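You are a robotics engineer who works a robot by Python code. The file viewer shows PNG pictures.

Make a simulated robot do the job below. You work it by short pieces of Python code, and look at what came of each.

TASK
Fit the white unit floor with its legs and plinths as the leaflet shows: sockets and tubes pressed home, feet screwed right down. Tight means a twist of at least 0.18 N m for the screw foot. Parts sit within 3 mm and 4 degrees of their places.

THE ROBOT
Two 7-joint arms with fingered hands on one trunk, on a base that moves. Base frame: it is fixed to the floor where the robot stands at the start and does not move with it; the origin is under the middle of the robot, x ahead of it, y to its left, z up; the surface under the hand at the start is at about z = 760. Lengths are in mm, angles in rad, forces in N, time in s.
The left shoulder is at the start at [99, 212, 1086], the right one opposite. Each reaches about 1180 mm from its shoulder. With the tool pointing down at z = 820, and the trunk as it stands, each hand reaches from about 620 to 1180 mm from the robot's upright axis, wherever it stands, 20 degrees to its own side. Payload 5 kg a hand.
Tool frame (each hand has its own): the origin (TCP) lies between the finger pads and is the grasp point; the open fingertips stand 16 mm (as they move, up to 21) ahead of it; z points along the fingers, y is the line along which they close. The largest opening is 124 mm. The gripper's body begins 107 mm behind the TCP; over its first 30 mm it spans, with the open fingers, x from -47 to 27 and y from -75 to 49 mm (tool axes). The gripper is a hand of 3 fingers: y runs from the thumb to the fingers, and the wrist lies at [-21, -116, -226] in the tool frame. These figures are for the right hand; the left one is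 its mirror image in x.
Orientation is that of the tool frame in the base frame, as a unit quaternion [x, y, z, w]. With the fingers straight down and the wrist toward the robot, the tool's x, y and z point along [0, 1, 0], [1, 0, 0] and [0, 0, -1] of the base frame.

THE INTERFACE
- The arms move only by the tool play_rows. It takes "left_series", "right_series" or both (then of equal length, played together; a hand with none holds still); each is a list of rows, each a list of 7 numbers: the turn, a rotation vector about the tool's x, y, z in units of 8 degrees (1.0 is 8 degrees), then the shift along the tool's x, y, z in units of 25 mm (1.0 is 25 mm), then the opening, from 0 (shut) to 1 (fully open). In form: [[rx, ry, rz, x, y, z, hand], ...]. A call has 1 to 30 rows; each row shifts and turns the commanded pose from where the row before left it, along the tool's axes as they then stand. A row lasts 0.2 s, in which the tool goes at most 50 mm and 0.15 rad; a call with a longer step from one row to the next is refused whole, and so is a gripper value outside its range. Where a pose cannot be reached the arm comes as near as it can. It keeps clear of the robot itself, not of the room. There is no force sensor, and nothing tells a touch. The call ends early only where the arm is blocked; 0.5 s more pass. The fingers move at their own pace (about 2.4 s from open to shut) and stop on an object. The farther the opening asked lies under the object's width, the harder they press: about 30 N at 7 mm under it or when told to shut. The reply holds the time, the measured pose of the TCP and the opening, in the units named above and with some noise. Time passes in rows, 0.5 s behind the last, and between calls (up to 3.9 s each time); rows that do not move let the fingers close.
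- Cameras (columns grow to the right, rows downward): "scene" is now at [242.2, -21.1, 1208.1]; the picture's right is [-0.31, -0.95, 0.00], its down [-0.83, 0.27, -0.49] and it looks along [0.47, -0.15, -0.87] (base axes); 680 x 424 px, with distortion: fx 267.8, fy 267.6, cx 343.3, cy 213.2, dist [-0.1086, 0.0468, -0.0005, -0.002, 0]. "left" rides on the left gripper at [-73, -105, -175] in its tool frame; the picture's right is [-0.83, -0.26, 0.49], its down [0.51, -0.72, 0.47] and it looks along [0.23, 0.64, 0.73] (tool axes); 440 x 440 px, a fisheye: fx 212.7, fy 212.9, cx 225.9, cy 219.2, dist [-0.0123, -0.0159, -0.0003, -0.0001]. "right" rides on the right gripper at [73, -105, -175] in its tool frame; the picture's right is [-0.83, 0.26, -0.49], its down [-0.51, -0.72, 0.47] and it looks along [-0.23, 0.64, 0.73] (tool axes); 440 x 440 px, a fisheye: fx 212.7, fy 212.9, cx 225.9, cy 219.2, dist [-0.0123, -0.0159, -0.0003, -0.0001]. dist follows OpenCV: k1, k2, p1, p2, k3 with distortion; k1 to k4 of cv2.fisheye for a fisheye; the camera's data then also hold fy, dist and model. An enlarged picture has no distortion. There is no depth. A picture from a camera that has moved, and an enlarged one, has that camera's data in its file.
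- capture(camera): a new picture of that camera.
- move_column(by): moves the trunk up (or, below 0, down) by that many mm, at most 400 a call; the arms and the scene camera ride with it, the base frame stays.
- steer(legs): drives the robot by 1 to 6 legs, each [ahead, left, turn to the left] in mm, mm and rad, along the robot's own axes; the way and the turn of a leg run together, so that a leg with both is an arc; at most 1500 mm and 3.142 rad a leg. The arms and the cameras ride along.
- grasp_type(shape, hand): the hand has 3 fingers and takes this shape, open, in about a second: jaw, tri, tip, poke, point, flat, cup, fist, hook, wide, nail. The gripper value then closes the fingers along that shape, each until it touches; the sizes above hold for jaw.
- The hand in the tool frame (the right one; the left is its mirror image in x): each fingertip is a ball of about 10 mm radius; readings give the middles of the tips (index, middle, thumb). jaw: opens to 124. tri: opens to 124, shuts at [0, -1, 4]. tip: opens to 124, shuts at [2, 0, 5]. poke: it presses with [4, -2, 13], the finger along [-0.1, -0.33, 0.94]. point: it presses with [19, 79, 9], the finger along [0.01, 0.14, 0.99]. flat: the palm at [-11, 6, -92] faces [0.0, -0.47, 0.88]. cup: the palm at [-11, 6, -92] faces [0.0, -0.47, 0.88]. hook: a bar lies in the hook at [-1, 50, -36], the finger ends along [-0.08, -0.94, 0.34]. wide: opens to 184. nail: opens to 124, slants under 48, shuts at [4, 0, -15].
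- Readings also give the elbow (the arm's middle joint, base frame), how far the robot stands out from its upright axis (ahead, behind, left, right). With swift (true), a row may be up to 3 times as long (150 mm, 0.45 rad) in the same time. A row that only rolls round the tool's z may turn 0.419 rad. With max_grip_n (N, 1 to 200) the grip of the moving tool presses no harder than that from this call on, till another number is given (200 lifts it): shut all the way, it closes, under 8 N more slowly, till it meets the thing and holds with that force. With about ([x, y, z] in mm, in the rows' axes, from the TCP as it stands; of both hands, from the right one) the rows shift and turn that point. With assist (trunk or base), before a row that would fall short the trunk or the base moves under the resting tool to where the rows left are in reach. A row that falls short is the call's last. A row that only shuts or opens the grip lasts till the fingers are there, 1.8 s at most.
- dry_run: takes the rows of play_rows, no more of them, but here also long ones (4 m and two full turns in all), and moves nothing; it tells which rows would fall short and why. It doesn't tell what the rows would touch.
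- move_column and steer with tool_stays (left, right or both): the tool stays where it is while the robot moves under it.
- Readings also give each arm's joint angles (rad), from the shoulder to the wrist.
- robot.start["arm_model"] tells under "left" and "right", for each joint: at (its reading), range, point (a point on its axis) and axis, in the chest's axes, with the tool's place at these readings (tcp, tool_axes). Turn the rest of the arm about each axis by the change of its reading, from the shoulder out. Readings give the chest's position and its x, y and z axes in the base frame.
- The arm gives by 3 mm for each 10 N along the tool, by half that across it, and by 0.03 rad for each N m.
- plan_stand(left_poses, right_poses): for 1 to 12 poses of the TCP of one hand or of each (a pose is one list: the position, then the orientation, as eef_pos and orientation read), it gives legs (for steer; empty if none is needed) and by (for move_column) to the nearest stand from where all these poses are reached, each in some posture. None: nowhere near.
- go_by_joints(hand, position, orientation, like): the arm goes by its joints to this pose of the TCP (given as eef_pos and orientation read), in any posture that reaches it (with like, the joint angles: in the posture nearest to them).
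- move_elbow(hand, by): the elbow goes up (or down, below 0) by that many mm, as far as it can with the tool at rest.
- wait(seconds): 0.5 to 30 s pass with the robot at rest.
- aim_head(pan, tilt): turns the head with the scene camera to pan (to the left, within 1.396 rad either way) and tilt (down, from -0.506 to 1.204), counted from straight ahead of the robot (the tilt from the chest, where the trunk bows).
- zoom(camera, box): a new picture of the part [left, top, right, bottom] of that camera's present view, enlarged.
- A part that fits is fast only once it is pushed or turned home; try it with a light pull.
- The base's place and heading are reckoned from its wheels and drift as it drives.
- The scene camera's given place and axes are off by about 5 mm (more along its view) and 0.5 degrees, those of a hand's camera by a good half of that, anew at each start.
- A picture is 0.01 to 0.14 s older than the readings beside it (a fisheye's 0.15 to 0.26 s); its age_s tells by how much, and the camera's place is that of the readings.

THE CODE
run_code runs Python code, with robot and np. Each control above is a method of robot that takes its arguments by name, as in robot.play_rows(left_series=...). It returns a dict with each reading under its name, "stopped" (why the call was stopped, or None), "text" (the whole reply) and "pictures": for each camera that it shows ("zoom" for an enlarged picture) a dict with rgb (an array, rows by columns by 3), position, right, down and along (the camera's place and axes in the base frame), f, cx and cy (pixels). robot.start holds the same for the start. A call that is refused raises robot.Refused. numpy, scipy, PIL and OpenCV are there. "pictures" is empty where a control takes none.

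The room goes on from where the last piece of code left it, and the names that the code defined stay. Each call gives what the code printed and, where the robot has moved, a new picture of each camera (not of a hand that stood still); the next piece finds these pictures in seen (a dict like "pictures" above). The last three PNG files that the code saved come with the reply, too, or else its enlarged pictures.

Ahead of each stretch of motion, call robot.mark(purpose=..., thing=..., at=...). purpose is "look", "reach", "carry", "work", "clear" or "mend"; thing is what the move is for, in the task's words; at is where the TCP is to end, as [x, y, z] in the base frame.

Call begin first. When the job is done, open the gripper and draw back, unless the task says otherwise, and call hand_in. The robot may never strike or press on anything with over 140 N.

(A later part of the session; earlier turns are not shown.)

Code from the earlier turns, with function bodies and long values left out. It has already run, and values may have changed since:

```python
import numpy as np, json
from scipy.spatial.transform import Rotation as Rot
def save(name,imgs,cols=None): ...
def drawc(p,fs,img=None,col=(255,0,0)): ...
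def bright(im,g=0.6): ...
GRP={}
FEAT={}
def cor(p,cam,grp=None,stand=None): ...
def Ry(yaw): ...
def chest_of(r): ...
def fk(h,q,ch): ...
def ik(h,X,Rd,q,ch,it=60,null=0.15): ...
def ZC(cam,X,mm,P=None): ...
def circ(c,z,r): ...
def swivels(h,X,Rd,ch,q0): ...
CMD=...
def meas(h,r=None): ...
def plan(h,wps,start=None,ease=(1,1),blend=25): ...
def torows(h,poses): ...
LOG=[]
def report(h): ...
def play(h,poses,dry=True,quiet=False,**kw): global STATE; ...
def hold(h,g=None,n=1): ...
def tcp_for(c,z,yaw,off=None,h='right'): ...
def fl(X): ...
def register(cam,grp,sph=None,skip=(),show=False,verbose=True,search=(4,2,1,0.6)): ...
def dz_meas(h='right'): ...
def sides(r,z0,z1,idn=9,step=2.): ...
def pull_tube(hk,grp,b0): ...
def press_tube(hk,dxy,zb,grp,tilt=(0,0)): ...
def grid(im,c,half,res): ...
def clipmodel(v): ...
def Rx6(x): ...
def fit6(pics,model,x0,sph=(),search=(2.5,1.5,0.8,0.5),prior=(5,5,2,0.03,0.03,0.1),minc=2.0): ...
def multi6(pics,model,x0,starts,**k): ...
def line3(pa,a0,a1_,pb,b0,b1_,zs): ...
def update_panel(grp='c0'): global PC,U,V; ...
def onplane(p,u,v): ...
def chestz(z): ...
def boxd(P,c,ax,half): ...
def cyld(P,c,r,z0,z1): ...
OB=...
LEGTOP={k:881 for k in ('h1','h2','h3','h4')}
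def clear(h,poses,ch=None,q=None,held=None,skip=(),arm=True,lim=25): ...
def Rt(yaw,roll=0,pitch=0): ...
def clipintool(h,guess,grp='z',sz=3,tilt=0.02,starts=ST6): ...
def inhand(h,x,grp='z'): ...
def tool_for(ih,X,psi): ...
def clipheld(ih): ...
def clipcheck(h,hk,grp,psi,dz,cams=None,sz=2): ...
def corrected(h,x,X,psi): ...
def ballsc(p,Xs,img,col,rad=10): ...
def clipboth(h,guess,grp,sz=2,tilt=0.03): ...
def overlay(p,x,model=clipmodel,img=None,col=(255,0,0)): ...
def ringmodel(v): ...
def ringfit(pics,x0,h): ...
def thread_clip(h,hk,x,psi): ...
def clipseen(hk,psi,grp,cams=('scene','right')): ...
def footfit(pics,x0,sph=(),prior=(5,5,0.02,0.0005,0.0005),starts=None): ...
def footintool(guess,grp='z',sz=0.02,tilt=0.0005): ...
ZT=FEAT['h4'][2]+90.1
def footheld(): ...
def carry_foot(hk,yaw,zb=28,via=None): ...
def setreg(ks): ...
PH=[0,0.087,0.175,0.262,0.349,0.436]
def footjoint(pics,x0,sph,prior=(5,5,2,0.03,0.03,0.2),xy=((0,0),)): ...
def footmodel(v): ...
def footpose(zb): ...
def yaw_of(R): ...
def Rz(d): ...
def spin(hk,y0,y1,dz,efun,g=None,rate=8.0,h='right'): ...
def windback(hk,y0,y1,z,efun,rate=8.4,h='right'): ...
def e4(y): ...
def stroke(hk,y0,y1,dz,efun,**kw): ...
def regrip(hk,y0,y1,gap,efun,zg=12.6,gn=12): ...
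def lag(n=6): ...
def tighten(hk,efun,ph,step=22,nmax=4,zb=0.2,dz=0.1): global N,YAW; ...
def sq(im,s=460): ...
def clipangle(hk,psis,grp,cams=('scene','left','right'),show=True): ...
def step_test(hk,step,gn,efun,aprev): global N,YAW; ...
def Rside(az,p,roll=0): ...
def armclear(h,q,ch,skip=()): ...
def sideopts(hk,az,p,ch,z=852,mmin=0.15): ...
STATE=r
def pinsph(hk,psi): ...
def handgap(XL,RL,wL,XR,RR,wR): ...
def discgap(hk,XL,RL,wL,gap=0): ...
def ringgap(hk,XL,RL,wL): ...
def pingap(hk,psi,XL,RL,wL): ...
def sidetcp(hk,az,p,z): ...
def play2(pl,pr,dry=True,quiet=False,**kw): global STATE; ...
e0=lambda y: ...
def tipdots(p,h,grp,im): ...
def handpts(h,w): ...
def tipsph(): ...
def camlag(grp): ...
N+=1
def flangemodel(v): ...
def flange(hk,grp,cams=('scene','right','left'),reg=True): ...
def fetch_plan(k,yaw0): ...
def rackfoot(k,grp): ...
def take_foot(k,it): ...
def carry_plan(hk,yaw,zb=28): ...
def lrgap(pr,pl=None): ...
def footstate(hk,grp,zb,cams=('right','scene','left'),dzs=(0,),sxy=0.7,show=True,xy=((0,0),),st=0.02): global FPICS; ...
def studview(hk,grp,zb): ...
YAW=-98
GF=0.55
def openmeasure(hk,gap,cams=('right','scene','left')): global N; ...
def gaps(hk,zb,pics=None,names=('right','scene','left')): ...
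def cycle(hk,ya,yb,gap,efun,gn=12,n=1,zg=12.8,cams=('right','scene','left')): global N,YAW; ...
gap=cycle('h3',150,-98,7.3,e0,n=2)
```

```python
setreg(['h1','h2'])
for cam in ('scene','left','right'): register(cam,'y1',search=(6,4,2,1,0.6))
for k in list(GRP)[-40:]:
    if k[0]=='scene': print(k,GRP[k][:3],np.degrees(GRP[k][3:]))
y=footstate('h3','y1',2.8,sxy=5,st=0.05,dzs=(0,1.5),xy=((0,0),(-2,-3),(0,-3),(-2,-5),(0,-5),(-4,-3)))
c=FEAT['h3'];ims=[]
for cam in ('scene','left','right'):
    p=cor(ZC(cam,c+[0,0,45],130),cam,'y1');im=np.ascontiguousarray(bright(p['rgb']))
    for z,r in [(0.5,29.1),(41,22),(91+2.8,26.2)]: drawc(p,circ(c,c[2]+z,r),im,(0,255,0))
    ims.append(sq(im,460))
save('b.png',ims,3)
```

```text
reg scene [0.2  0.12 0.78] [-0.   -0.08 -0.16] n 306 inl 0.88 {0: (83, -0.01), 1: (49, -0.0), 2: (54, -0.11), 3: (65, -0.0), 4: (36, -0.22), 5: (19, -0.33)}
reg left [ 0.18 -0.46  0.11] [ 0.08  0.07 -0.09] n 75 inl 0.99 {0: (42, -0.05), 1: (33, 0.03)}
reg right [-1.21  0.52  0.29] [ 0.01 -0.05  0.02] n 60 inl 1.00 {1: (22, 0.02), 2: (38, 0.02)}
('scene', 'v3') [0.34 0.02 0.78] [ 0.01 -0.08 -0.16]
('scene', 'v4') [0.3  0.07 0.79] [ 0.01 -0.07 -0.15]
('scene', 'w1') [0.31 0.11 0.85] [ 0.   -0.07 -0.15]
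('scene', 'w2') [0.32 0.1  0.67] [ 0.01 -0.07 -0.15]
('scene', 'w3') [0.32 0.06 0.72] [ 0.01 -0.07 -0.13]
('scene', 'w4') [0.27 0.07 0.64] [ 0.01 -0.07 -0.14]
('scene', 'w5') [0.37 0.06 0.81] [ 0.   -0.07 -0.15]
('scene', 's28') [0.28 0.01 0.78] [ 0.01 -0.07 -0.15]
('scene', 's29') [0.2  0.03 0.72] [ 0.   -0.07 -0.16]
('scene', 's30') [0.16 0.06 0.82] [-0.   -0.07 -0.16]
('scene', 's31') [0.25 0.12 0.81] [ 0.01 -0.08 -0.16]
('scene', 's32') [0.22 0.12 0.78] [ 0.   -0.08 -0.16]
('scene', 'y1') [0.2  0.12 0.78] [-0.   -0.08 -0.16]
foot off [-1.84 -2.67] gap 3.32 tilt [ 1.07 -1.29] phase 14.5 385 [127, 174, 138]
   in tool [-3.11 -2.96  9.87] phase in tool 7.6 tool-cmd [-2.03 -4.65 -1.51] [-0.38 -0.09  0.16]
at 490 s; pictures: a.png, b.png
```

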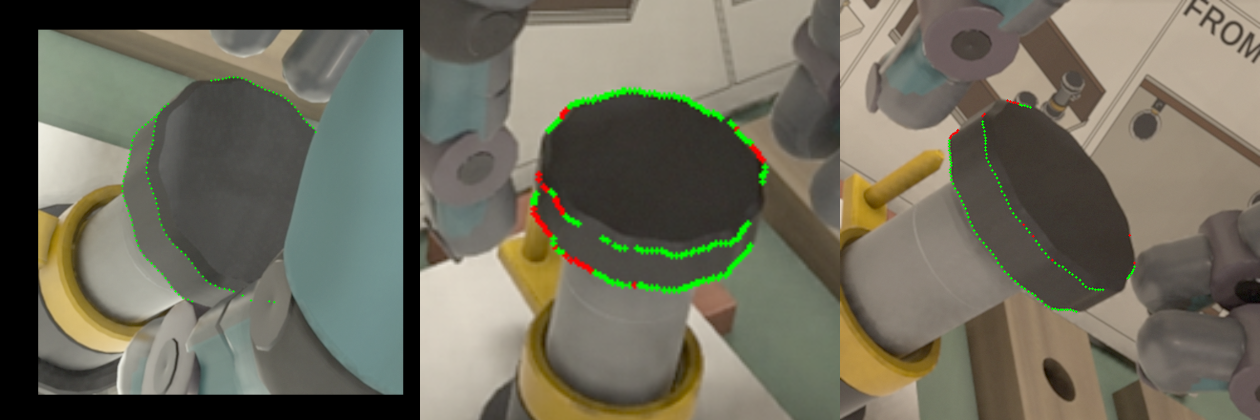

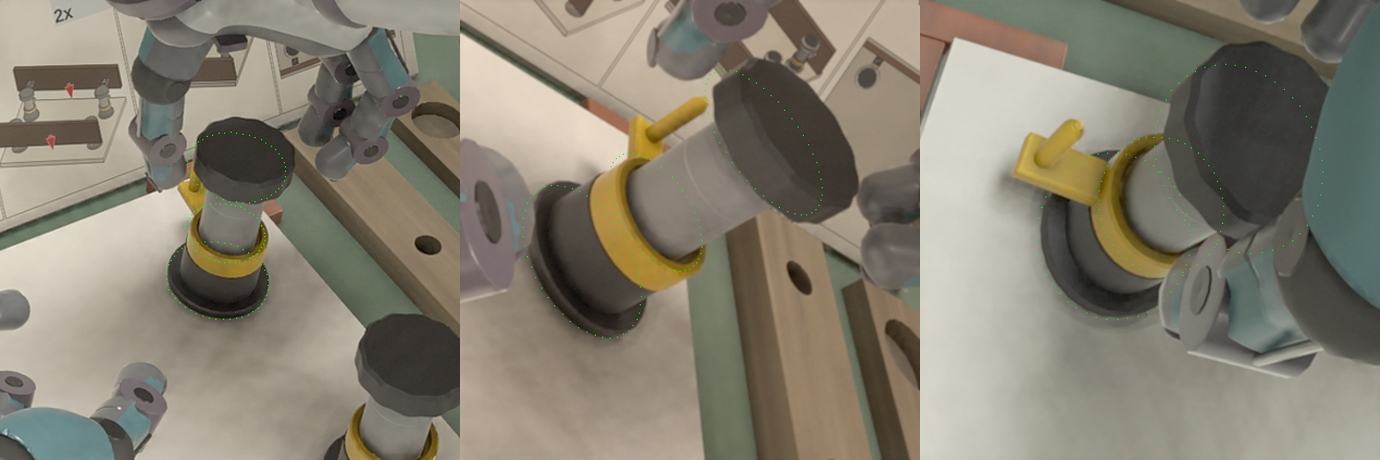

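```python
report('right')
for h,p,r in LOG[-26:]:
    R=Rot.from_quat(r['right_orientation']).as_matrix()
    print(h,r['clock'],'yaw %.0f'%yaw_of(p[1]),'g',p[2],'meas-cmd',np.array(r['right_eef_pos'])-p[0],np.degrees(Rot.from_matrix(R@p[1].T).as_rotvec()),r['chest position'])
```

```text
right t 490.3 tcp [ 648.7 -360.7  895.8] meas-cmd [-3.2  -3.81  0.34] rot [-0.24 -0.21  0.09] w 67.7 tips [[7.9, 43.9, 5.1], [-16.3, 42.1, 4.8], [0.2, -45.2, 4.4]]
   q [1.422, 0.909, -1.681, 1.62, 0.96, -1.756, 2.498] elbow [318.8, -501.5, 1271.6] chest [-8.7, 67.6, 1374.2] stopped None
right 401.8 yaw -21 g 0.52 meas-cmd [-0.36 -0.03  0.4 ] [-0.22  0.12 -0.03] [-6.9, 66.9, 1374.1]
right 405.3 yaw 2 g 0.52 meas-cmd [-0.04  0.88  0.1 ] [ 0.09 -0.24 -0.22] [-7.7, 66.3, 1374.7]
right 406.6 yaw 2 g 0.52 meas-cmd [-0.54 -0.67  0.15] [ 0.09 -0.24 -0.22] [-7.7, 66.2, 1374.7]
right 408.2 yaw 2 g 0.0 meas-cmd [-0.84 -0.77  0.05] [ 0.   -0.16 -0.22] [-7.6, 66.2, 1374.7]
right 414.3 yaw 150 g 0.0 meas-cmd [-0.07 -0.77 -1.35] [-0.31  0.08  0.  ] [-10.0, 65.8, 1374.5]
right 414.7 yaw 150 g 0.0 meas-cmd [-0.07 -0.47 -1.05] [-0.31  0.08  0.  ] [-10.1, 66.0, 1374.6]
right 416.0 yaw 150 g 0.0 meas-cmd [ 0.03 -0.07 -1.15] [-0.31  0.08  0.  ] [-10.1, 65.9, 1374.5]
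right 417.5 yaw 150 g 0.0 meas-cmd [-0.57  0.03  2.05] [-0.21  0.14  0.  ] [-9.8, 67.3, 1376.8]
right 424.0 yaw -98 g 0.0 meas-cmd [-0.48 -0.88  2.55] [0.  0.  0.2] [-9.4, 67.2, 1376.7]
right 425.4 yaw -98 g 0.55 meas-cmd [0.72 0.62 0.15] [0.  0.  0.2] [-9.5, 66.2, 1374.7]
right 431.8 yaw 150 g 0.55 meas-cmd [-1.47 -0.67 -1.15] [-0.11  0.2   0.26] [-9.6, 66.2, 1374.6]
right 433.9 yaw 150 g 0.0 meas-cmd [-1.27  0.43 -1.05] [-0.21  0.14  0.1 ] [-9.4, 66.2, 1374.5]
right 440.2 yaw -98 g 0.0 meas-cmd [-0.5  -1.61 -0.44] [0.  0.  0.2] [-9.2, 66.5, 1374.4]
right 441.6 yaw -98 g 0.55 meas-cmd [-1.   -1.31 -2.04] [-0.12 -0.11  0.32] [-9.2, 66.3, 1374.3]
right 448.1 yaw 150 g 0.55 meas-cmd [-2.17 -0.77 -1.39] [ 0.06 -0.1  -0.16] [-9.9, 66.3, 1374.8]
right 450.0 yaw 150 g 0.0 meas-cmd [-1.67 -0.57 -1.49] [ 0.    0.   -0.25] [-9.7, 66.3, 1374.8]
right 456.5 yaw -98 g 0.0 meas-cmd [-2.    0.89 -1.28] [-0.12 -0.11  0.2 ] [-9.3, 66.6, 1374.4]
right 457.8 yaw -98 g 0.55 meas-cmd [-1.6  -0.61 -2.18] [-0.24 -0.1   0.2 ] [-9.2, 66.3, 1374.4]
right 464.3 yaw 150 g 0.55 meas-cmd [-2.47 -1.67 -1.15] [ 0.2   0.11 -0.25] [-10.0, 65.4, 1375.9]
right 466.2 yaw 150 g 0.0 meas-cmd [-1.97 -1.67 -0.85] [-0.02  0.26 -0.25] [-9.8, 65.7, 1375.9]
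right 472.7 yaw -98 g 0.0 meas-cmd [-1.9  -2.61  0.14] [-0.23  0.02 -0.38] [-10.6, 66.5, 1374.9]
right 474.0 yaw -98 g 0.55 meas-cmd [-1.7  -2.41  0.24] [-0.34  0.14 -0.15] [-10.1, 66.2, 1374.9]
right 480.5 yaw 150 g 0.55 meas-cmd [-2.57 -2.37 -0.46] [-0.11  0.2   0.  ] [-9.4, 66.6, 1375.3]
right 482.4 yaw 150 g 0.0 meas-cmd [-2.57 -2.27 -0.86] [-0.21  0.14 -0.1 ] [-9.4, 66.5, 1375.3]
right 488.8 yaw -98 g 0.0 meas-cmd [-2.3  -3.21  1.64] [ 0.11 -0.12 -0.15] [-8.6, 68.0, 1374.2]
right 490.3 yaw -98 g 0.55 meas-cmd [-3.2  -3.81  0.34] [-0.24 -0.21  0.09] [-8.7, 67.6, 1374.2]
at 490 s; pictures: none, as the robot has not moved
```

```python
import re,ast
def drytips(h,rows,**kw):
    d=robot.dry_run(**{h+'_series':rows},**kw);m=re.search(h+r' fingertips at the last pose.*?: (\[\[.*?\]\])',d['text']);return np.array(ast.literal_eval(m.group(1))),d
for h in ('right','left'):
    T_,d=drytips(h,[[0,0,0,0,0,0,CMD[h][2]]]);pred=CMD[h][0]+np.array(STATE[h+'_fingertips'])@CMD[h][1].T;print(h,(T_-pred).mean(0),T_-pred)
print(d.keys(),d['text'])
def integ(h,rows,mode):
    p,R,_=CMD[h];p=p.copy()
    for r in rows:
        r=np.array(r);rv=np.radians(8*r[:3]);s=25*r[3:6];R1=R@Rot.from_rotvec(rv).as_matrix()
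        p=p+{0:R,1:R1,2:R@Rot.from_rotvec(rv/2).as_matrix()}[mode]@s;R=R1
    return p+np.array(STATE[h+'_fingertips'])@R.T
T0,_=drytips('right',[[0,0,0,0,0,0,GF]]);b=T0-integ('right',[],0)
for rows in ([[0,0,-1.07,0.4,0,-0.1,GF]]*10,[[0,0,-1.07,0.018,0.004,0,GF]]*29,[[0,0,0,0.004,0.0149,-0.0049,GF]]*30,[[0,0,0,0.0004,0.0014,-0.00049,GF]]*30):
    T_,_=drytips('right',rows);print([(T_-integ('right',rows,m)-b.mean(0)).mean(0) for m in (0,1,2)])
```

```text
right [-2.96 -3.02 -0.36] [[-2.61 -2.54 -0.36]
 [-2.9  -3.69 -0.66]
 [-3.38 -2.84 -0.06]]
left [-1.92  0.21  1.09] [[-1.79 -0.04  1.43]
 [-1.43  0.82  0.76]
 [-2.55 -0.16  1.08]]
dict_keys(['stopped', 'text', 'every row is in reach', 'left fingertips at the last pose, as now bent (base frame)', 'pictures']) every row is in reach
left fingertips at the last pose, as now bent (base frame): [[570.0, -186.0, 928.0], [505.0, -153.0, 940.0], [509.0, -222.0, 927.0]]
[array([0.61, 0.6 , 0.  ]), array([  8.37, -10.56,   0.  ]), array([ 4.28, -5.12,  0.  ])]
[array([-0.32,  0.08,  0.  ]), array([0.42, 0.26, 0.  ]), array([0.05, 0.15, 0.  ])]
[array([ 0.25, -0.52, -0.67]), array([ 0.25, -0.52, -0.67]), array([ 0.25, -0.52, -0.67])]
[array([-0.15,  1.08, -0.37]), array([-0.15,  1.08, -0.37]), array([-0.15,  1.08, -0.37])]
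at 490 s; pictures: scene
```

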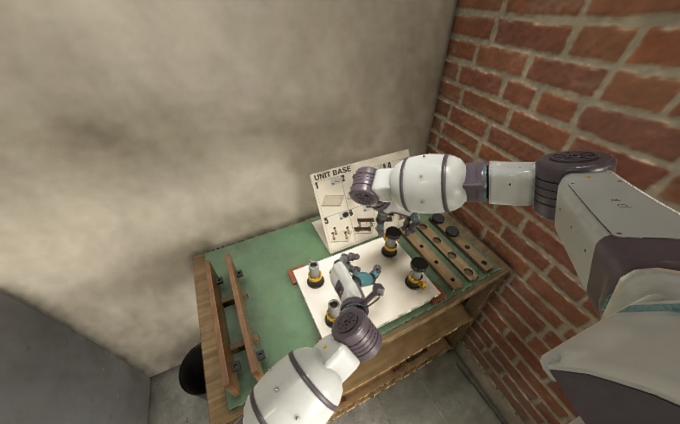

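```python
def sync(h,d):
    CMD[h]=[CMD[h][0]+np.array(d,float),CMD[h][1],CMD[h][2]]
sync('right',[-2.6,-3.6,0])
lean=np.array([-1.8,-2.6,0]);gap=3.3
ps=windback('h3',YAW,165,ZT+gap+13.5,lambda y:-lean,rate=8.56);print(len(ps))
robot.mark(purpose='reach',thing='screw foot (new grip for the next turn)',at=fl(ps[-1][0]))
play('right',ps);YAW=165
play('right',hold('right',0.0,5),dry=False,max_grip_n=200)
X=CMD['right'][0]-lean
ps=plan('right',[(X-[0,0,2],None,None,1.5),(X-[0,0,12],None,None,4)],blend=0.1)
robot.mark(purpose='mend',thing='socket (set upright and pressed home again through its foot)',at=fl(X-[0,0,1]))
play('right',ps+ps[-1:]*2)
y=footstate('h3','y2',2.6,sxy=3,st=0.03,dzs=(0,1),xy=((0,0),(-1.5,-1.5),(1,1)));o=flange('h3','y2')
```

```text
32
right t 497.6 tcp [ 645.6 -360.9  897.3] meas-cmd [-0.   -0.05 -0.25] rot [0.18 0.14 0.05] w 68.2 tips [[7.9, 43.9, 5.1], [-16.3, 42.1, 4.8], [0.2, -45.2, 4.4]]
   q [1.538, 0.785, -1.84, 1.089, 1.977, -1.717, -2.623] elbow [367.3, -459.8, 1297.7] chest [-9.4, 67.4, 1376.0] stopped None
right t 499.8 tcp [ 645.8 -360.6  897.2] meas-cmd [ 0.2   0.25 -0.35] rot [0.09 0.07 0.05] w 39.0 tips [[8.4, 29.5, 5.1], [-16.1, 29.7, 5.2], [0.3, -35.4, 3.6]]
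   q [1.538, 0.785, -1.84, 1.089, 1.977, -1.717, -2.621] elbow [367.3, -459.8, 1297.7] chest [-9.4, 67.3, 1376.0] stopped None
right t 501.5 tcp [ 646.5 -357.7  895.1] meas-cmd [-0.9   0.55  9.55] rot [0.09 0.07 0.05] w 40.2 tips [[8.4, 29.5, 5.1], [-16.1, 29.7, 5.2], [1.2, -34.1, 3.1]]
   q [1.548, 0.771, -1.864, 1.073, 1.995, -1.709, -2.628] elbow [369.9, -451.0, 1298.3] chest [-11.1, 69.0, 1375.5] stopped None
foot off [0.68 0.51] gap 2.09 tilt [ 0.34 -0.45] phase 13.4 187 [71, 89, 70]
   in tool [-3.47 -1.49 11.93] phase in tool 1.7 tool-cmd [0.02 0.16 9.19] [0.19 0.09 0.16]
h3 flange z [('scene', np.float64(0.11), np.int64(47)), ('right', np.float64(0.69), np.int64(20)), ('left', np.float64(-0.35), np.int64(34))]
at 502 s; pictures: scene, right, a.png
```

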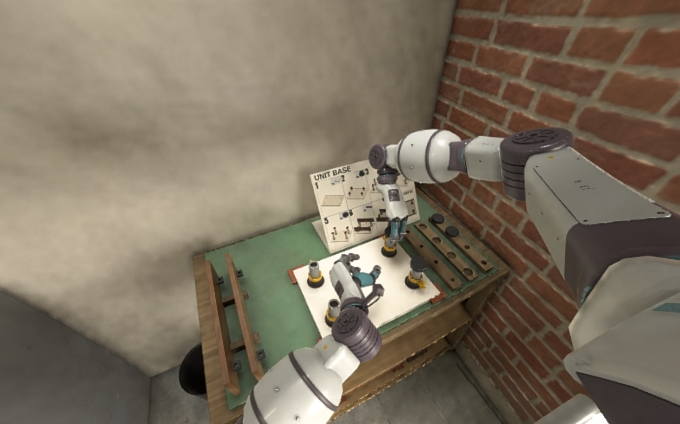

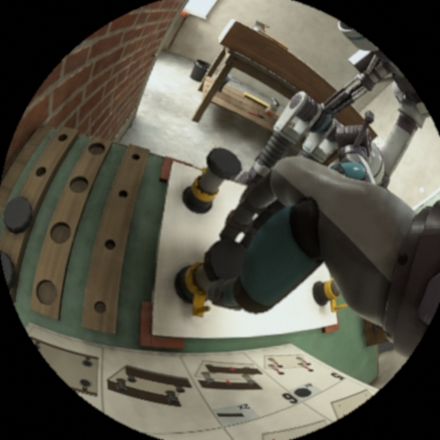

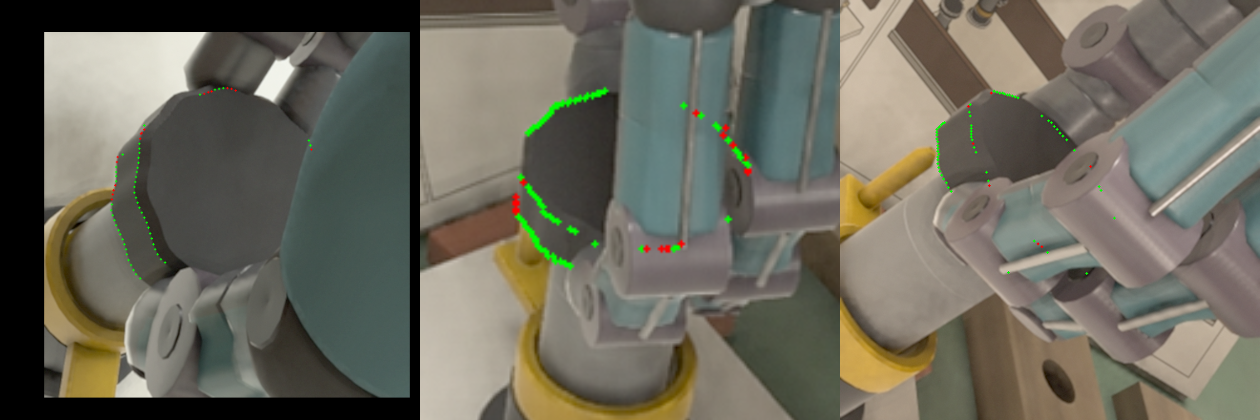

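```python
def sideplan(hk,az,p,z=848.5,eL=np.zeros(3)):
    XS,RS=sidetcp(hk,az,p,z);hd=np.r_[RS[:2,2],0]/np.linalg.norm(RS[:2,2]);XS=XS-eL
    return XS,RS,hd
for az in (-52,-58,-62):
    XS,RS,hd=sideplan('h3',az,24);L,r=handpts('left',47);P=XS+L@RS.T
    print(az,'pin',[round(pingap('h3',a,XS,RS,47),1) for a in (4.4,-2.6)],'h4 %.1f'%(OB['h4'](P)-r).min(),[(yy,round(handgap(XS,RS,47,tcp_for(FEAT['h3'],894,yy),Ry(yy),42)[0])) for yy in range(30,-101,-15)])
XS,RS,hd=sideplan('h3',-58,24);hov=XS-75*hd+[0,0,22]
pl=plan('left',[(hov,RS,0.38,8)]);print(len(pl));clear('left',pl,lim=40)
ps0=plan('right',[(CMD['right'][0]+[0,0,6],None,None,3)]);keep=list(CMD['right']);CMD['right']=list(ps0[-1]);pr=ps0+spin('h3',165,12,1.4,e0,rate=8.3);CMD['right']=keep
pl=hold('left',None,len(pr)-len(pl)-1)+pl
print(lrgap(pr,pl))
d=robot.dry_run(left_series=torows('left',pl[-12:]+plan('left',[(XS,None,None,30)],start=pl[-1])));print(d['text'])
```

```text
-52 pin [np.float64(9.0), np.float64(13.1)] h4 26.2 [(30, 9), (15, 12), (0, 14), (-15, 18), (-30, 21), (-45, 18), (-60, 16), (-75, 16), (-90, 12)]
-58 pin [np.float64(5.5), np.float64(9.6)] h4 36.0 [(30, 7), (15, 11), (0, 13), (-15, 16), (-30, 21), (-45, 19), (-60, 17), (-75, 17), (-90, 14)]
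-62 pin [np.float64(3.3), np.float64(7.3)] h4 41.8 [(30, 7), (15, 10), (0, 13), (-15, 15), (-30, 19), (-45, 20), (-60, 17), (-75, 16), (-90, 15)]
17
clear {} margin 0.33 ikerr 0.0 q end [ 0.48 -0.07 -1.06  1.47 -0.76 -0.86  2.41] elbow [176.37 215.97 927.51]
[113, 114, 114, 113, 112, 107, 99, 93, 87, 83, 76, 70, 66, 63, 61, 59, 56, 55, 54, 53, 52, 45, 43]
every row is in reach
left fingertips at the last pose, as now bent (base frame): [[676.0, -340.0, 850.0], [611.0, -307.0, 862.0], [616.0, -376.0, 849.0]]
at 502 s; pictures: scene
```

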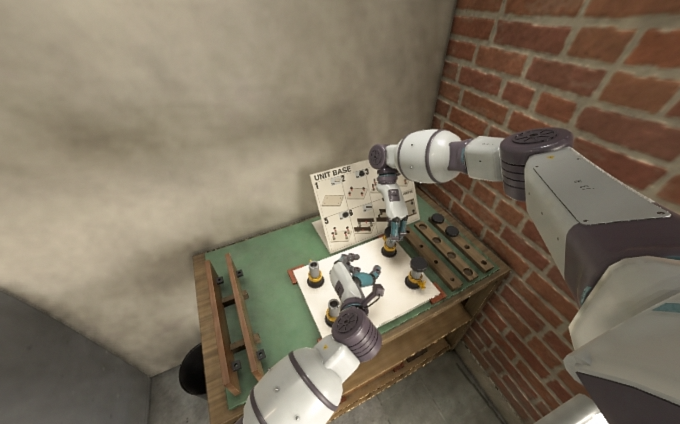

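```python
XS,RS,hd=sideplan('h3',-55,24);hov=XS-75*hd+[0,0,22]
pl=plan('left',[(hov,RS,0.38,9)]);pl=hold('left',None,len(pr)-len(pl)-1)+pl;print(min(lrgap(pr,pl)))
robot.mark(purpose='work',thing='screw foot (the left hand comes to hold the tube)',at=fl(pr[-1][0]))
play2(pl,pr+pr[-1:]*2,max_grip_n=17);YAW=12
y=footstate('h3','y3',1.0,sxy=1,dzs=(0,1));a=clipangle('h3',np.arange(-40,10,3.),'y3')
o=camlag('y3')
```

```text
41
left t 507.2 tcp [ 602.  -290.6  871.1] meas-cmd [-2.2   0.92 -0.82] rot [-0.09 -0.3  -0.21] w 46.7 tips [[-0.7, 34.4, 5.1], [12.9, -4.0, -56.6], [0.4, -35.3, 3.8]]
   q [0.569, -0.033, -1.206, 1.468, -0.745, -1.004, 2.56] elbow [216.5, 230.4, 942.5] chest [-10.2, 67.9, 1375.2] stopped None
right t 507.2 tcp [ 649.3 -351.5  893.6] meas-cmd [-0.01  0.96  3.45] rot [ 0.07  0.09 -0.14] w 41.9 tips [[8.4, 29.5, 5.1], [-14.8, 28.5, 4.8], [-0.2, -35.7, 4.0]]
   q [1.611, 1.22, -1.99, 1.766, 0.935, -0.508, 0.744] elbow [204.3, -584.2, 1335.2] chest [-10.2, 67.9, 1375.2] stopped None
foot off [0.32 0.77] gap 1.37 tilt [-0.65 -0.72] phase 11.4 276 [100, 121, 98]
   in tool [-2.94 -1.7  11.88] phase in tool 0.7 tool-cmd [1.09 0.88 3.83] [ 0.   -0.09  0.06]
h3 clip off [-0.52 -0.32 28.03] psi -3.26 240 [136, 104, 65]
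  left cam: true-cmd [-1.77  0.37  2.15] rot [-0.33 -0.4  -0.23]
  right cam: true-cmd [1.09 0.88 3.82] rot [-0.   -0.09  0.07]
at 507 s; pictures: scene, right, left, a.png, b.png
```

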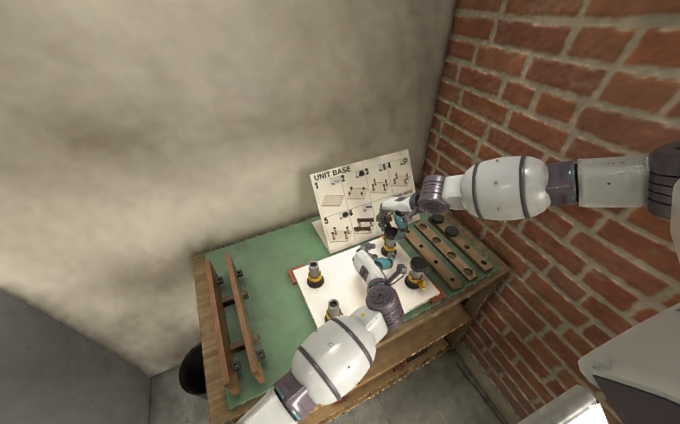

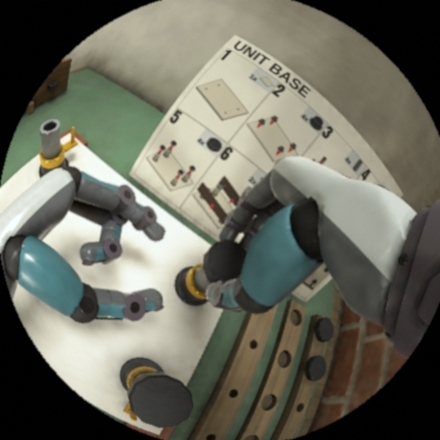

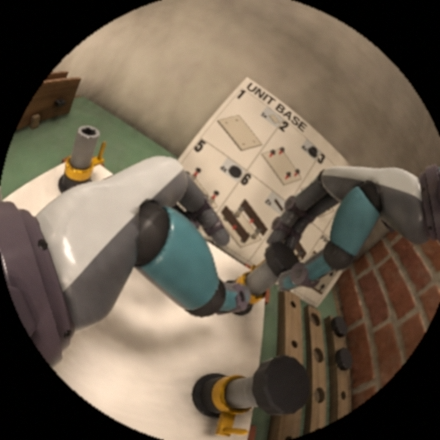

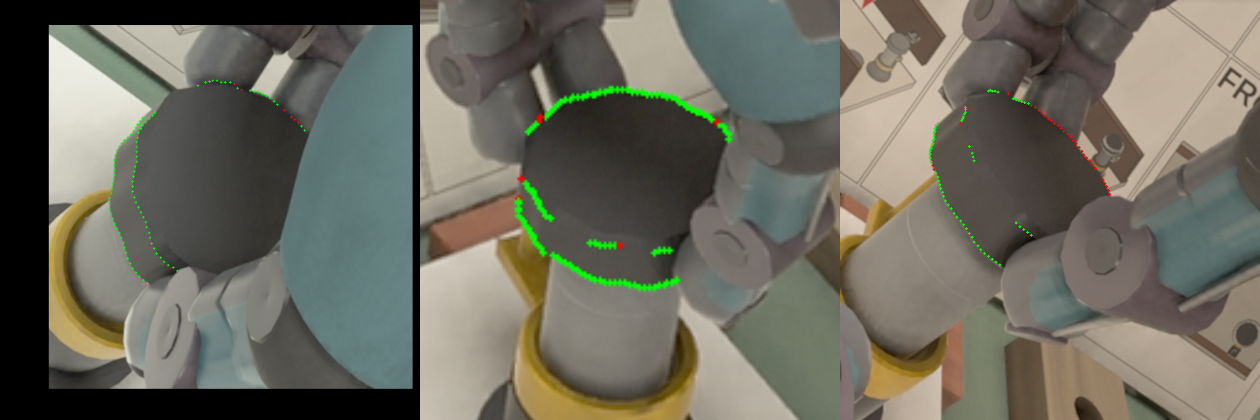

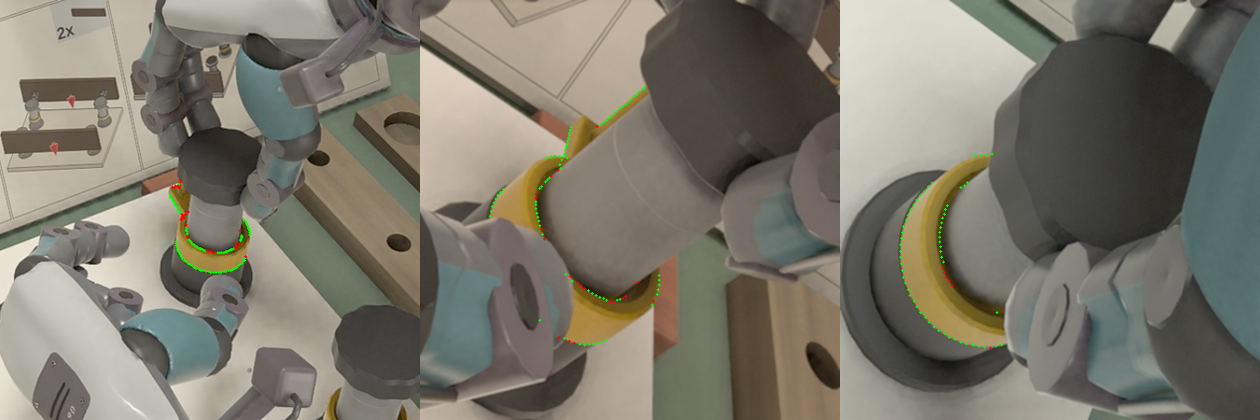

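```python
def pinch(hk,XS,RS,hd,eL):
    X=XS-eL-2.0*hd
    pl=plan('left',[(X-42*hd+[0,0,6],None,0.38,14),(X,None,0.38,10)],blend=14)
    print('gap to the right hand',min(lrgap([CMD['right']],pl)))
    robot.mark(purpose='reach',thing='tube (the left hand holds it while the foot is tightened)',at=fl(X))
    play('left',pl,quiet=True,max_grip_n=200);play('left',hold('left',0.0,5),dry=False)
def twist():
    return [np.degrees(Rot.from_matrix(meas(h)[1]@CMD[h][1].T).as_rotvec())[2] for h in ('left','right')]
def tight(hk,steps,ymin,goal=0.58):
    global YAW,N
    b=camlag('s%d'%N);N+=1;r0=twist()
    for st in steps:
        if YAW-st<ymin: print('out of range');return False
        ps=spin(hk,YAW,YAW-st,3.35*st/360,e0,rate=6)
        robot.mark(purpose='work',thing='screw foot',at=fl(ps[-1][0]))
        play('right',ps+ps[-1:],quiet=True);YAW-=st;r=twist();o=camlag('s%d'%N);N+=1
        v=[r0[0]-r[0],r[1]-r0[1]]+([b['left'][2]-o['left'][2]] if 'left' in o and 'left' in b else [])+([o['right'][2]-b['right'][2]] if 'right' in o and 'right' in b else [])
        print('yaw',YAW,'gives',np.round(v,2),'N m %.2f'%(np.radians(np.mean(v))/0.03),'dz',round(dz_meas(),1),STATE['left_fingertips'][0],STATE['left_fingertips'][2],STATE['right_width'])
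        if np.mean(v)>goal: return True
    return False
pinch('h3',XS,RS,hd,np.array([-2.0,0.6,0.5]))
ok=tight('h3',[35,15,15,15,15,12],-98);print(ok)
```

```text
gap to the right hand 9
left t 511.8 tcp [ 646.8 -354.1  852.9] meas-cmd [-1.27 -2.18  3.48] rot [-0.24 -0.5  -0.89] w 23.3 tips [[-8.5, 22.3, 6.0], [13.4, -2.8, -70.4], [0.4, -20.4, 3.1]]
   q [0.806, -0.148, -1.433, 1.173, -0.635, -1.021, 2.826] elbow [297.7, 172.2, 1004.4] chest [-10.1, 68.0, 1375.1] stopped None
  left cam: true-cmd [-0.31 -1.97  3.79] rot [-0.12 -0.53 -0.61]
  right cam: true-cmd [2.04 0.79 3.16] rot [-0.16 -0.   -0.16]
  left cam: true-cmd [-0.67 -4.34  5.18] rot [ 0.06 -1.08 -0.92]
  right cam: true-cmd [0.64 1.09 3.75] rot [-0.22 -0.11  0.22]
yaw -23 gives [ 0.15 -0.02  0.3   0.38] N m 0.12 dz 4.3 [-1.6, 22.7, 5.2] [0.0, -21.3, 3.4] 41.7
  left cam: true-cmd [-0.63 -4.34  5.17] rot [ 0.07 -1.05 -0.89]
  right cam: true-cmd [1.57 1.05 2.56] rot [-0.34 -0.13  0.57]
yaw -38 gives [-0.01  0.45  0.28  0.74] N m 0.21 dz 4.3 [-1.6, 22.7, 5.2] [-0.5, -21.6, 2.7] 42.2
  left cam: true-cmd [-0.61 -4.35  4.91] rot [ 0.1  -1.08 -0.91]
  right cam: true-cmd [2.17 0.25 2.06] rot [-0.07 -0.05  1.04]
yaw -53 gives [-0.09  0.7   0.29  1.21] N m 0.31 dz 2.2 [-1.6, 22.7, 5.2] [-0.5, -21.6, 2.7] 42.1
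  left cam: true-cmd [-2.1  -4.84  5.48] rot [ 0.06 -1.16 -1.23]
  right cam: true-cmd [4.55 0.44 1.62] rot [-0.2  -0.11  1.5 ]
yaw -68 gives [0.28 1.32 0.62 1.66] N m 0.56 dz 4.1 [-1.6, 22.7, 5.2] [-0.5, -21.6, 2.7] 41.6
True
at 517 s; pictures: scene, right, left, 3172_zoom.png, 3173_zoom.png, 3174_zoom.png
```

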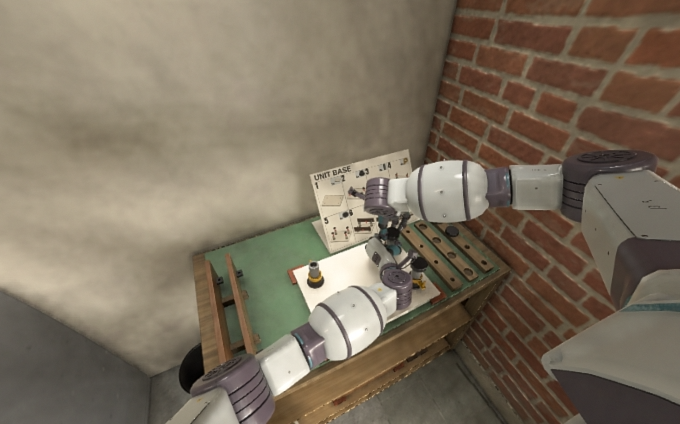

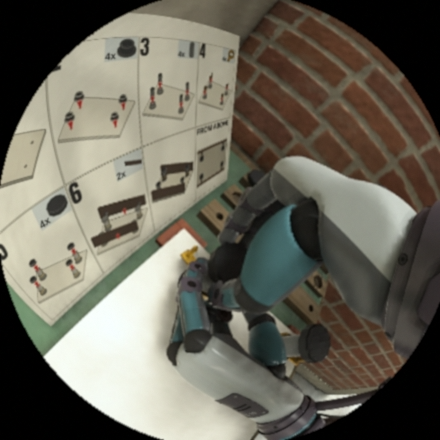

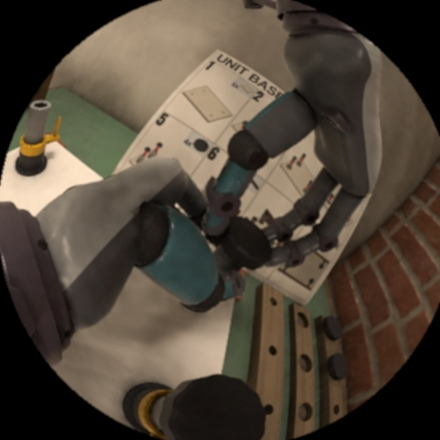

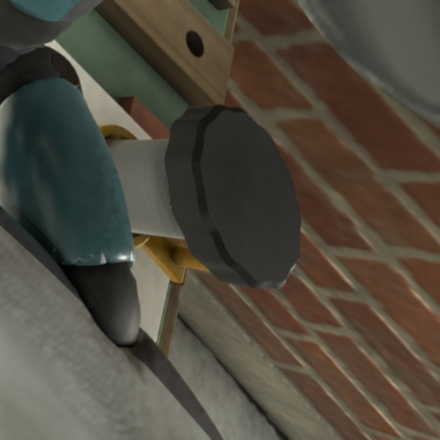

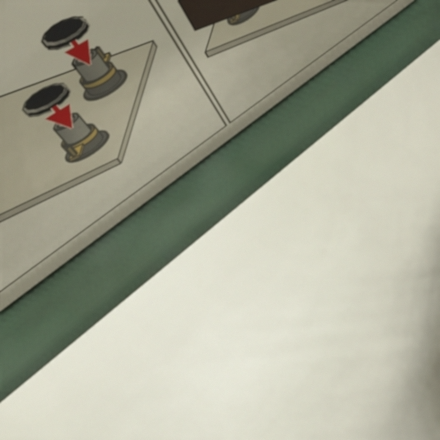

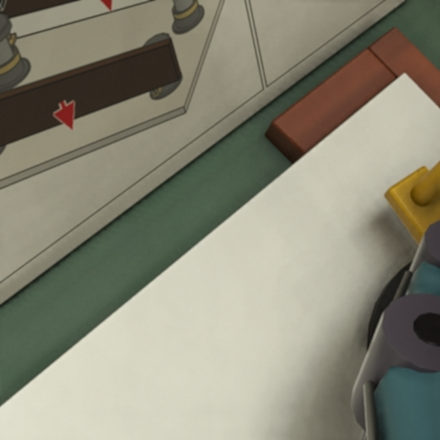

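```python
report('left');report('right')
y=footstate('h3','y4',1.0,sxy=2,dzs=(0,1),xy=((0,0),(2,0),(0,-2),(2,-2)),show=False)
ims=[]
for cam in ('scene','right','left'):
    p=cor(ZC(cam,np.r_[FEAT['h3'][:2],870.],130),cam,'y4');im=np.ascontiguousarray(bright(p['rgb']))
    for h in ('left','right'): tipdots(p,h,'y4',im)
    ims.append(sq(im,460))
save('a.png',ims,3)
a=clipangle('h3',np.arange(-50,5,3.),'y4')
pL,RL=meas('left');pR,RR=meas('right');print(handgap(pL,RL,24,pR,RR,42))
```

```text
left t 517.1 tcp [ 647.4 -354.5  853.7] meas-cmd [-0.67 -2.58  4.28] rot [-0.06 -1.12 -1.17] w 22.8 tips [[-1.6, 22.7, 5.2], [13.4, -2.8, -70.4], [-0.5, -21.6, 2.7]]
   q [0.81, -0.147, -1.438, 1.176, -0.641, -1.018, 2.822] elbow [302.4, 175.2, 1004.7] chest [-9.8, 66.1, 1375.3] stopped None
right t 517.1 tcp [ 656.  -353.9  893.5] meas-cmd [3.83 1.39 4.09] rot [-0.11 -0.02  1.18] w 41.6 tips [[8.9, 25.4, 4.5], [-15.7, 29.5, 4.9], [-1.3, -36.6, 4.9]]
   q [1.431, 1.004, -1.733, 1.759, 0.738, -1.51, 2.112] elbow [284.3, -527.1, 1285.4] chest [-9.8, 66.1, 1375.3] stopped None
foot off [-2.45 -1.21] gap 2.34 tilt [0.3  1.43] phase 6.4 176 [48, 71, 105]
   in tool [-10.02  -2.28   7.93] phase in tool 17.1 tool-cmd [4.51 0.44 1.62] [-0.2  -0.11  1.5 ]
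h3 clip off [-0.31 -0.6  27.76] psi -6.12 68 [25, 0, 69]
(np.float64(8.350687282197619), np.int64(3), np.int64(16))
at 517 s; pictures: a.png, b.png
```

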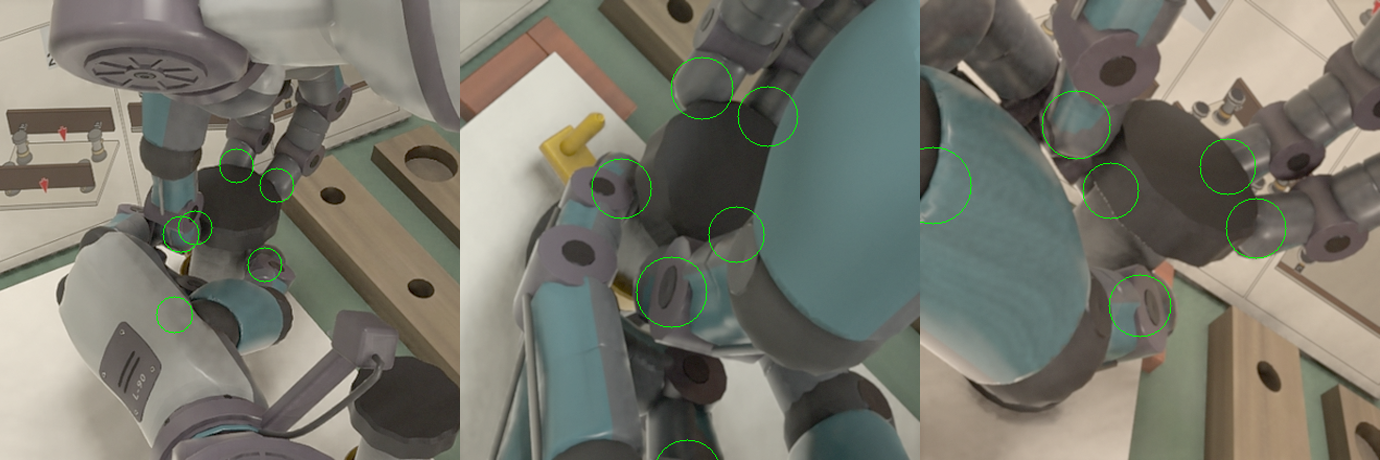

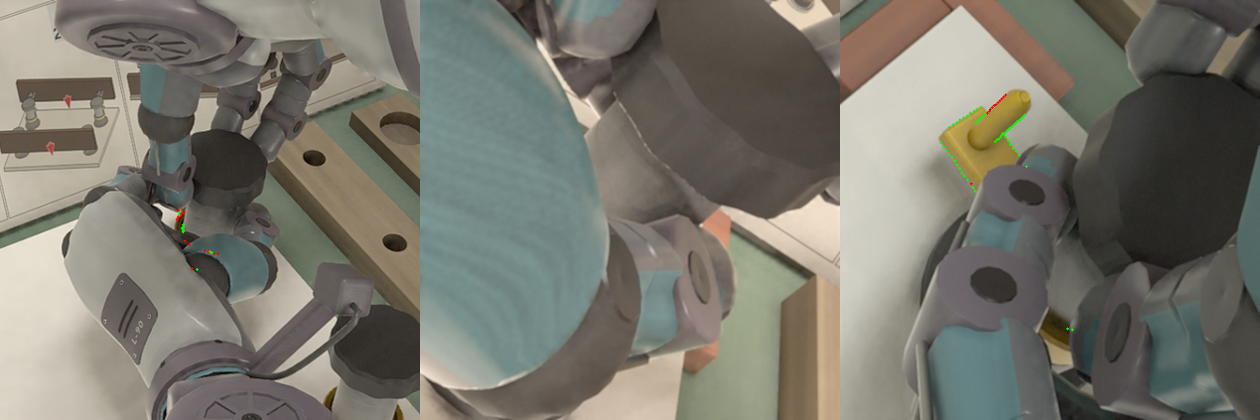

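```python
LEGTOP['h3']=895
ch=chest_of(STATE)
WAIT1=np.array([535,62,945.]);RW1=Rside(-55,26)
X0=CMD['left'][0]
pl=plan('left',[(X0-42*hd+[0,0,6],None,0.40,14),(X0-95*hd+[0,0,55],None,None,24),(np.array([545,-190,960.]),None,None,34),(np.array([535,0,960.]),RW1,None,36),(WAIT1,RW1,None,30)],blend=25)
print(len(pl));q=clear('left',pl,lim=60)
for X,R in [(WAIT1,RW1),sidetcp('h1',-55,24,848.5),sidetcp('h1',-55,30,848.5),sidetcp('h1',-48,30,848.5)]:
    qs=swivels('left',X,R,ch,q);o=sorted([(round(fk('left',x,ch)[2][3][2]),round(fk('left',x,ch)[2][3][0]),round(armclear('left',x,ch,skip=('h1',))[0])) for x in qs]);print(X.round(),o)
    qq=ik('left',X,R,q,ch,it=60,null=0.05)[0];print('   mine',fk('left',qq,ch)[2][3],armclear('left',qq,ch,skip=('h1',)))
robot.mark(purpose='clear',thing='tube',at=fl(WAIT1))
play2(hold('left',0.40,1),hold('right',GF,1),dry=False,max_grip_n=200)
```

```text
18
clear {'plA': (8.4, 4, 'arm', 41), 'plB': (30.3, 7, 'arm', 41), 'h2': (19.3, 0, 'arm', 43), 'h3': (-2.8, 0, 'hand', 16), 'h4': (33.3, 0, 'hand', 22)} margin 0.20 ikerr 0.0 q end [ 0.41  0.71 -1.03  2.21 -0.48 -1.    2.47] elbow [ 123.53  566.59 1006.33]
[535.  62. 945.] [(903, -92, 107), (903, -82, 107), (904, -70, 107), (906, -100, 107), (907, -57, 107), (910, -106, 107), (912, -41, 107), (916, -110, 107), (918, -24, 107), (924, -113, 107), (927, -5, 107), (938, 16, 107), (950, 38, 107), (964, 60, 107), (979, 84, 107), (995, 107, 107), (1011, 130, 107), (1028, 153, 107), (1046, 175, 107), (1063, 197, 107), (1081, 219, 107), (1100, 240, 107), (1118, 261, 107)]
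   mine [ 97.38 551.32 987.87] (106.70981069977012, 'plA')
[625. -64. 850.] [(893, 19, 28), (893, 33, 24), (894, 8, 33), (895, 49, 20), (897, -2, 37), (899, 67, 16), (901, -11, 41), (905, -18, 44), (905, 87, 12), (910, -23, 48), (913, 109, 9), (917, -28, 52), (923, 132, 3), (935, 156, -1), (948, 180, -3), (964, 205, -3), (981, 229, -2), (998, 253, 1), (1017, 277, 6)]
   mine [145.02 402.91 929.19] (0.9037795904147856, 'plA')
[625. -64. 850.] [(893, 38, 38), (894, 23, 43), (895, 55, 30), (896, 9, 47), (899, 75, 23), (901, -2, 52), (905, 96, 17), (906, -11, 57), (914, -18, 61), (914, 119, 12), (925, 142, 7), (938, 167, 5), (952, 191, 4), (969, 216, 3), (986, 241, 5), (1005, 265, 10), (1025, 289, 18), (1046, 312, 27), (1067, 334, 36)]
   mine [169.17 408.85 939.04] (4.65181521484466, 'plA')
[625. -64. 850.] [(894, 29, 57), (894, 48, 47), (896, 12, 58), (897, 70, 37), (901, -3, 58), (902, 94, 28), (908, -15, 58), (911, 118, 20), (916, -24, 58), (921, 144, 14), (934, 170, 9), (948, 196, 7), (965, 222, 3), (983, 248, 2), (1002, 273, 6), (1022, 297, 13), (1043, 321, 23)]
   mine [156.28 380.4  926.99] (11.1210441154646, 'plA')
left t 519.5 tcp [ 646.2 -352.5  850.6] meas-cmd [-1.87 -0.58  1.18] rot [-0.13 -0.17 -0.29] w 51.2 tips [[-0.2, 35.0, 4.7], [13.2, -5.4, -56.7], [0.0, -35.8, 2.6]]
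   q [0.803, -0.147, -1.433, 1.176, -0.634, -1.03, 2.824] elbow [295.8, 176.5, 1003.0] chest [-9.9, 65.7, 1375.4] stopped None
right t 519.5 tcp [ 652.9 -355.2  889.7] meas-cmd [0.73 0.09 0.29] rot [-0.11 -0.02 -0.1 ] w 66.2 tips [[9.1, 44.2, 5.2], [-15.9, 42.7, 5.4], [0.2, -45.5, 4.6]]
   q [1.438, 1.0, -1.752, 1.756, 0.747, -1.511, 2.136] elbow [286.0, -530.3, 1286.4] chest [-9.9, 65.7, 1375.4] stopped None
at 519 s; pictures: scene, right, left
```

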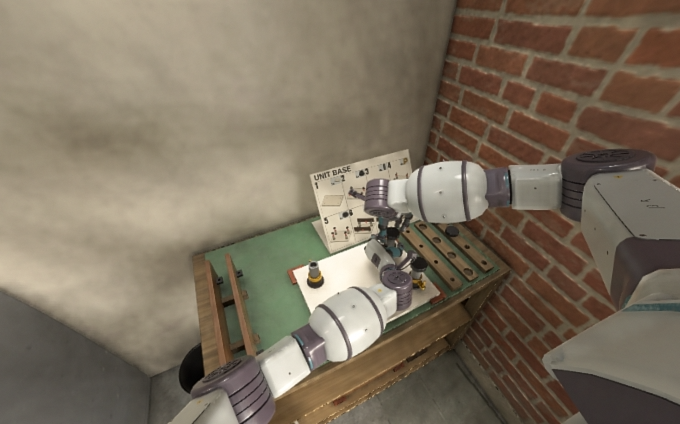

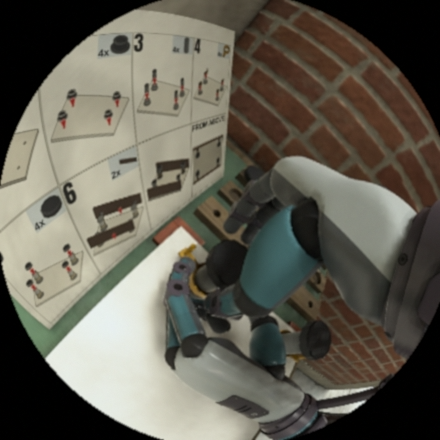

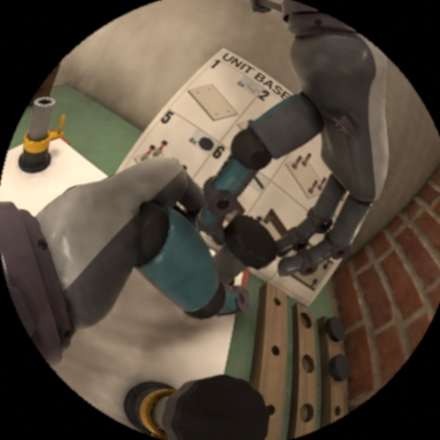

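```python
pr=plan('right',[(CMD['right'][0]+[0,0,6],None,None,3)])
pl=hold('left',None,1)+plan('left',[(X0-45*hd+[0,0,8],None,0.40,14),(X0-88*hd+[0,0,62],None,None,22),(np.array([560,-200,975.]),None,None,34),(np.array([540,0,965.]),RW1,None,36),(WAIT1,RW1,None,30)],blend=25)
print(lrgap(pr,pl));q=clear('left',pl,lim=60)
assert min(lrgap(pr,pl))>5
play2(pl+pl[-1:]*2,pr)
y=footstate('h3','y5',1.5,sxy=3,st=0.04,dzs=(0,1),xy=((0,0),(-2,-1),(-1,-2)));a=clipangle('h3',np.arange(-30,10,3.),'y5',cams=('scene','right'));o=flange('h3','y5',cams=('scene','right'))
```

```text
[11, 14, 18, 17, 16, 14, 15, 22, 39, 64, 81, 88, 105, 127, 151, 178, 207, 234, 262, 276]
clear {'plA': (11.2, 5, 'arm', 41), 'plB': (33.9, 9, 'arm', 41), 'h2': (18.2, 0, 'arm', 43), 'h3': (-3.5, 0, 'hand', 16), 'h4': (32.8, 0, 'hand', 22)} margin 0.19 ikerr 0.0 q end [ 0.38  0.7  -1.    2.21 -0.48 -0.98  2.44] elbow [ 115.36  562.19 1001.01]
left t 524.7 tcp [534.5  62.5 947. ] meas-cmd [-0.5  0.5  2. ] rot [ 0.07 -0.12 -0.28] w 51.2 tips [[-0.2, 35.0, 4.7], [13.2, -5.4, -56.7], [0.0, -35.8, 2.6]]
   q [0.691, 0.796, -1.36, 2.215, -0.506, -1.105, 2.71] elbow [198.5, 596.9, 1067.8] chest [-10.2, 65.6, 1375.6] stopped None
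right t 524.7 tcp [ 652.2 -354.4  894.9] meas-cmd [ 0.03  0.89 -0.51] rot [-0.11 -0.02 -0.1 ] w 66.2 tips [[9.1, 44.2, 5.2], [-15.9, 42.7, 5.4], [0.2, -45.5, 4.6]]
   q [1.443, 1.004, -1.747, 1.765, 0.752, -1.522, 2.133] elbow [283.6, -529.0, 1289.1] chest [-10.2, 65.6, 1375.6] stopped None
foot off [-0.66  0.11] gap 0.46 tilt [-0.47 -1.4 ] phase 7.7 281 [127, 129, 50]
   in tool [-4.53 -1.1  13.14] phase in tool 14.4 tool-cmd [ 0.8   0.54 -1.06] [-0.18 -0.14  0.06]
h3 clip off [-0.41 -0.39 27.65] psi -6.94 195 [100, 142]
h3 flange z [('scene', np.float64(-0.02), np.int64(46)), ('right', np.float64(0.44), np.int64(37))]
at 525 s; pictures: scene, right, left, a.png, b.png
```

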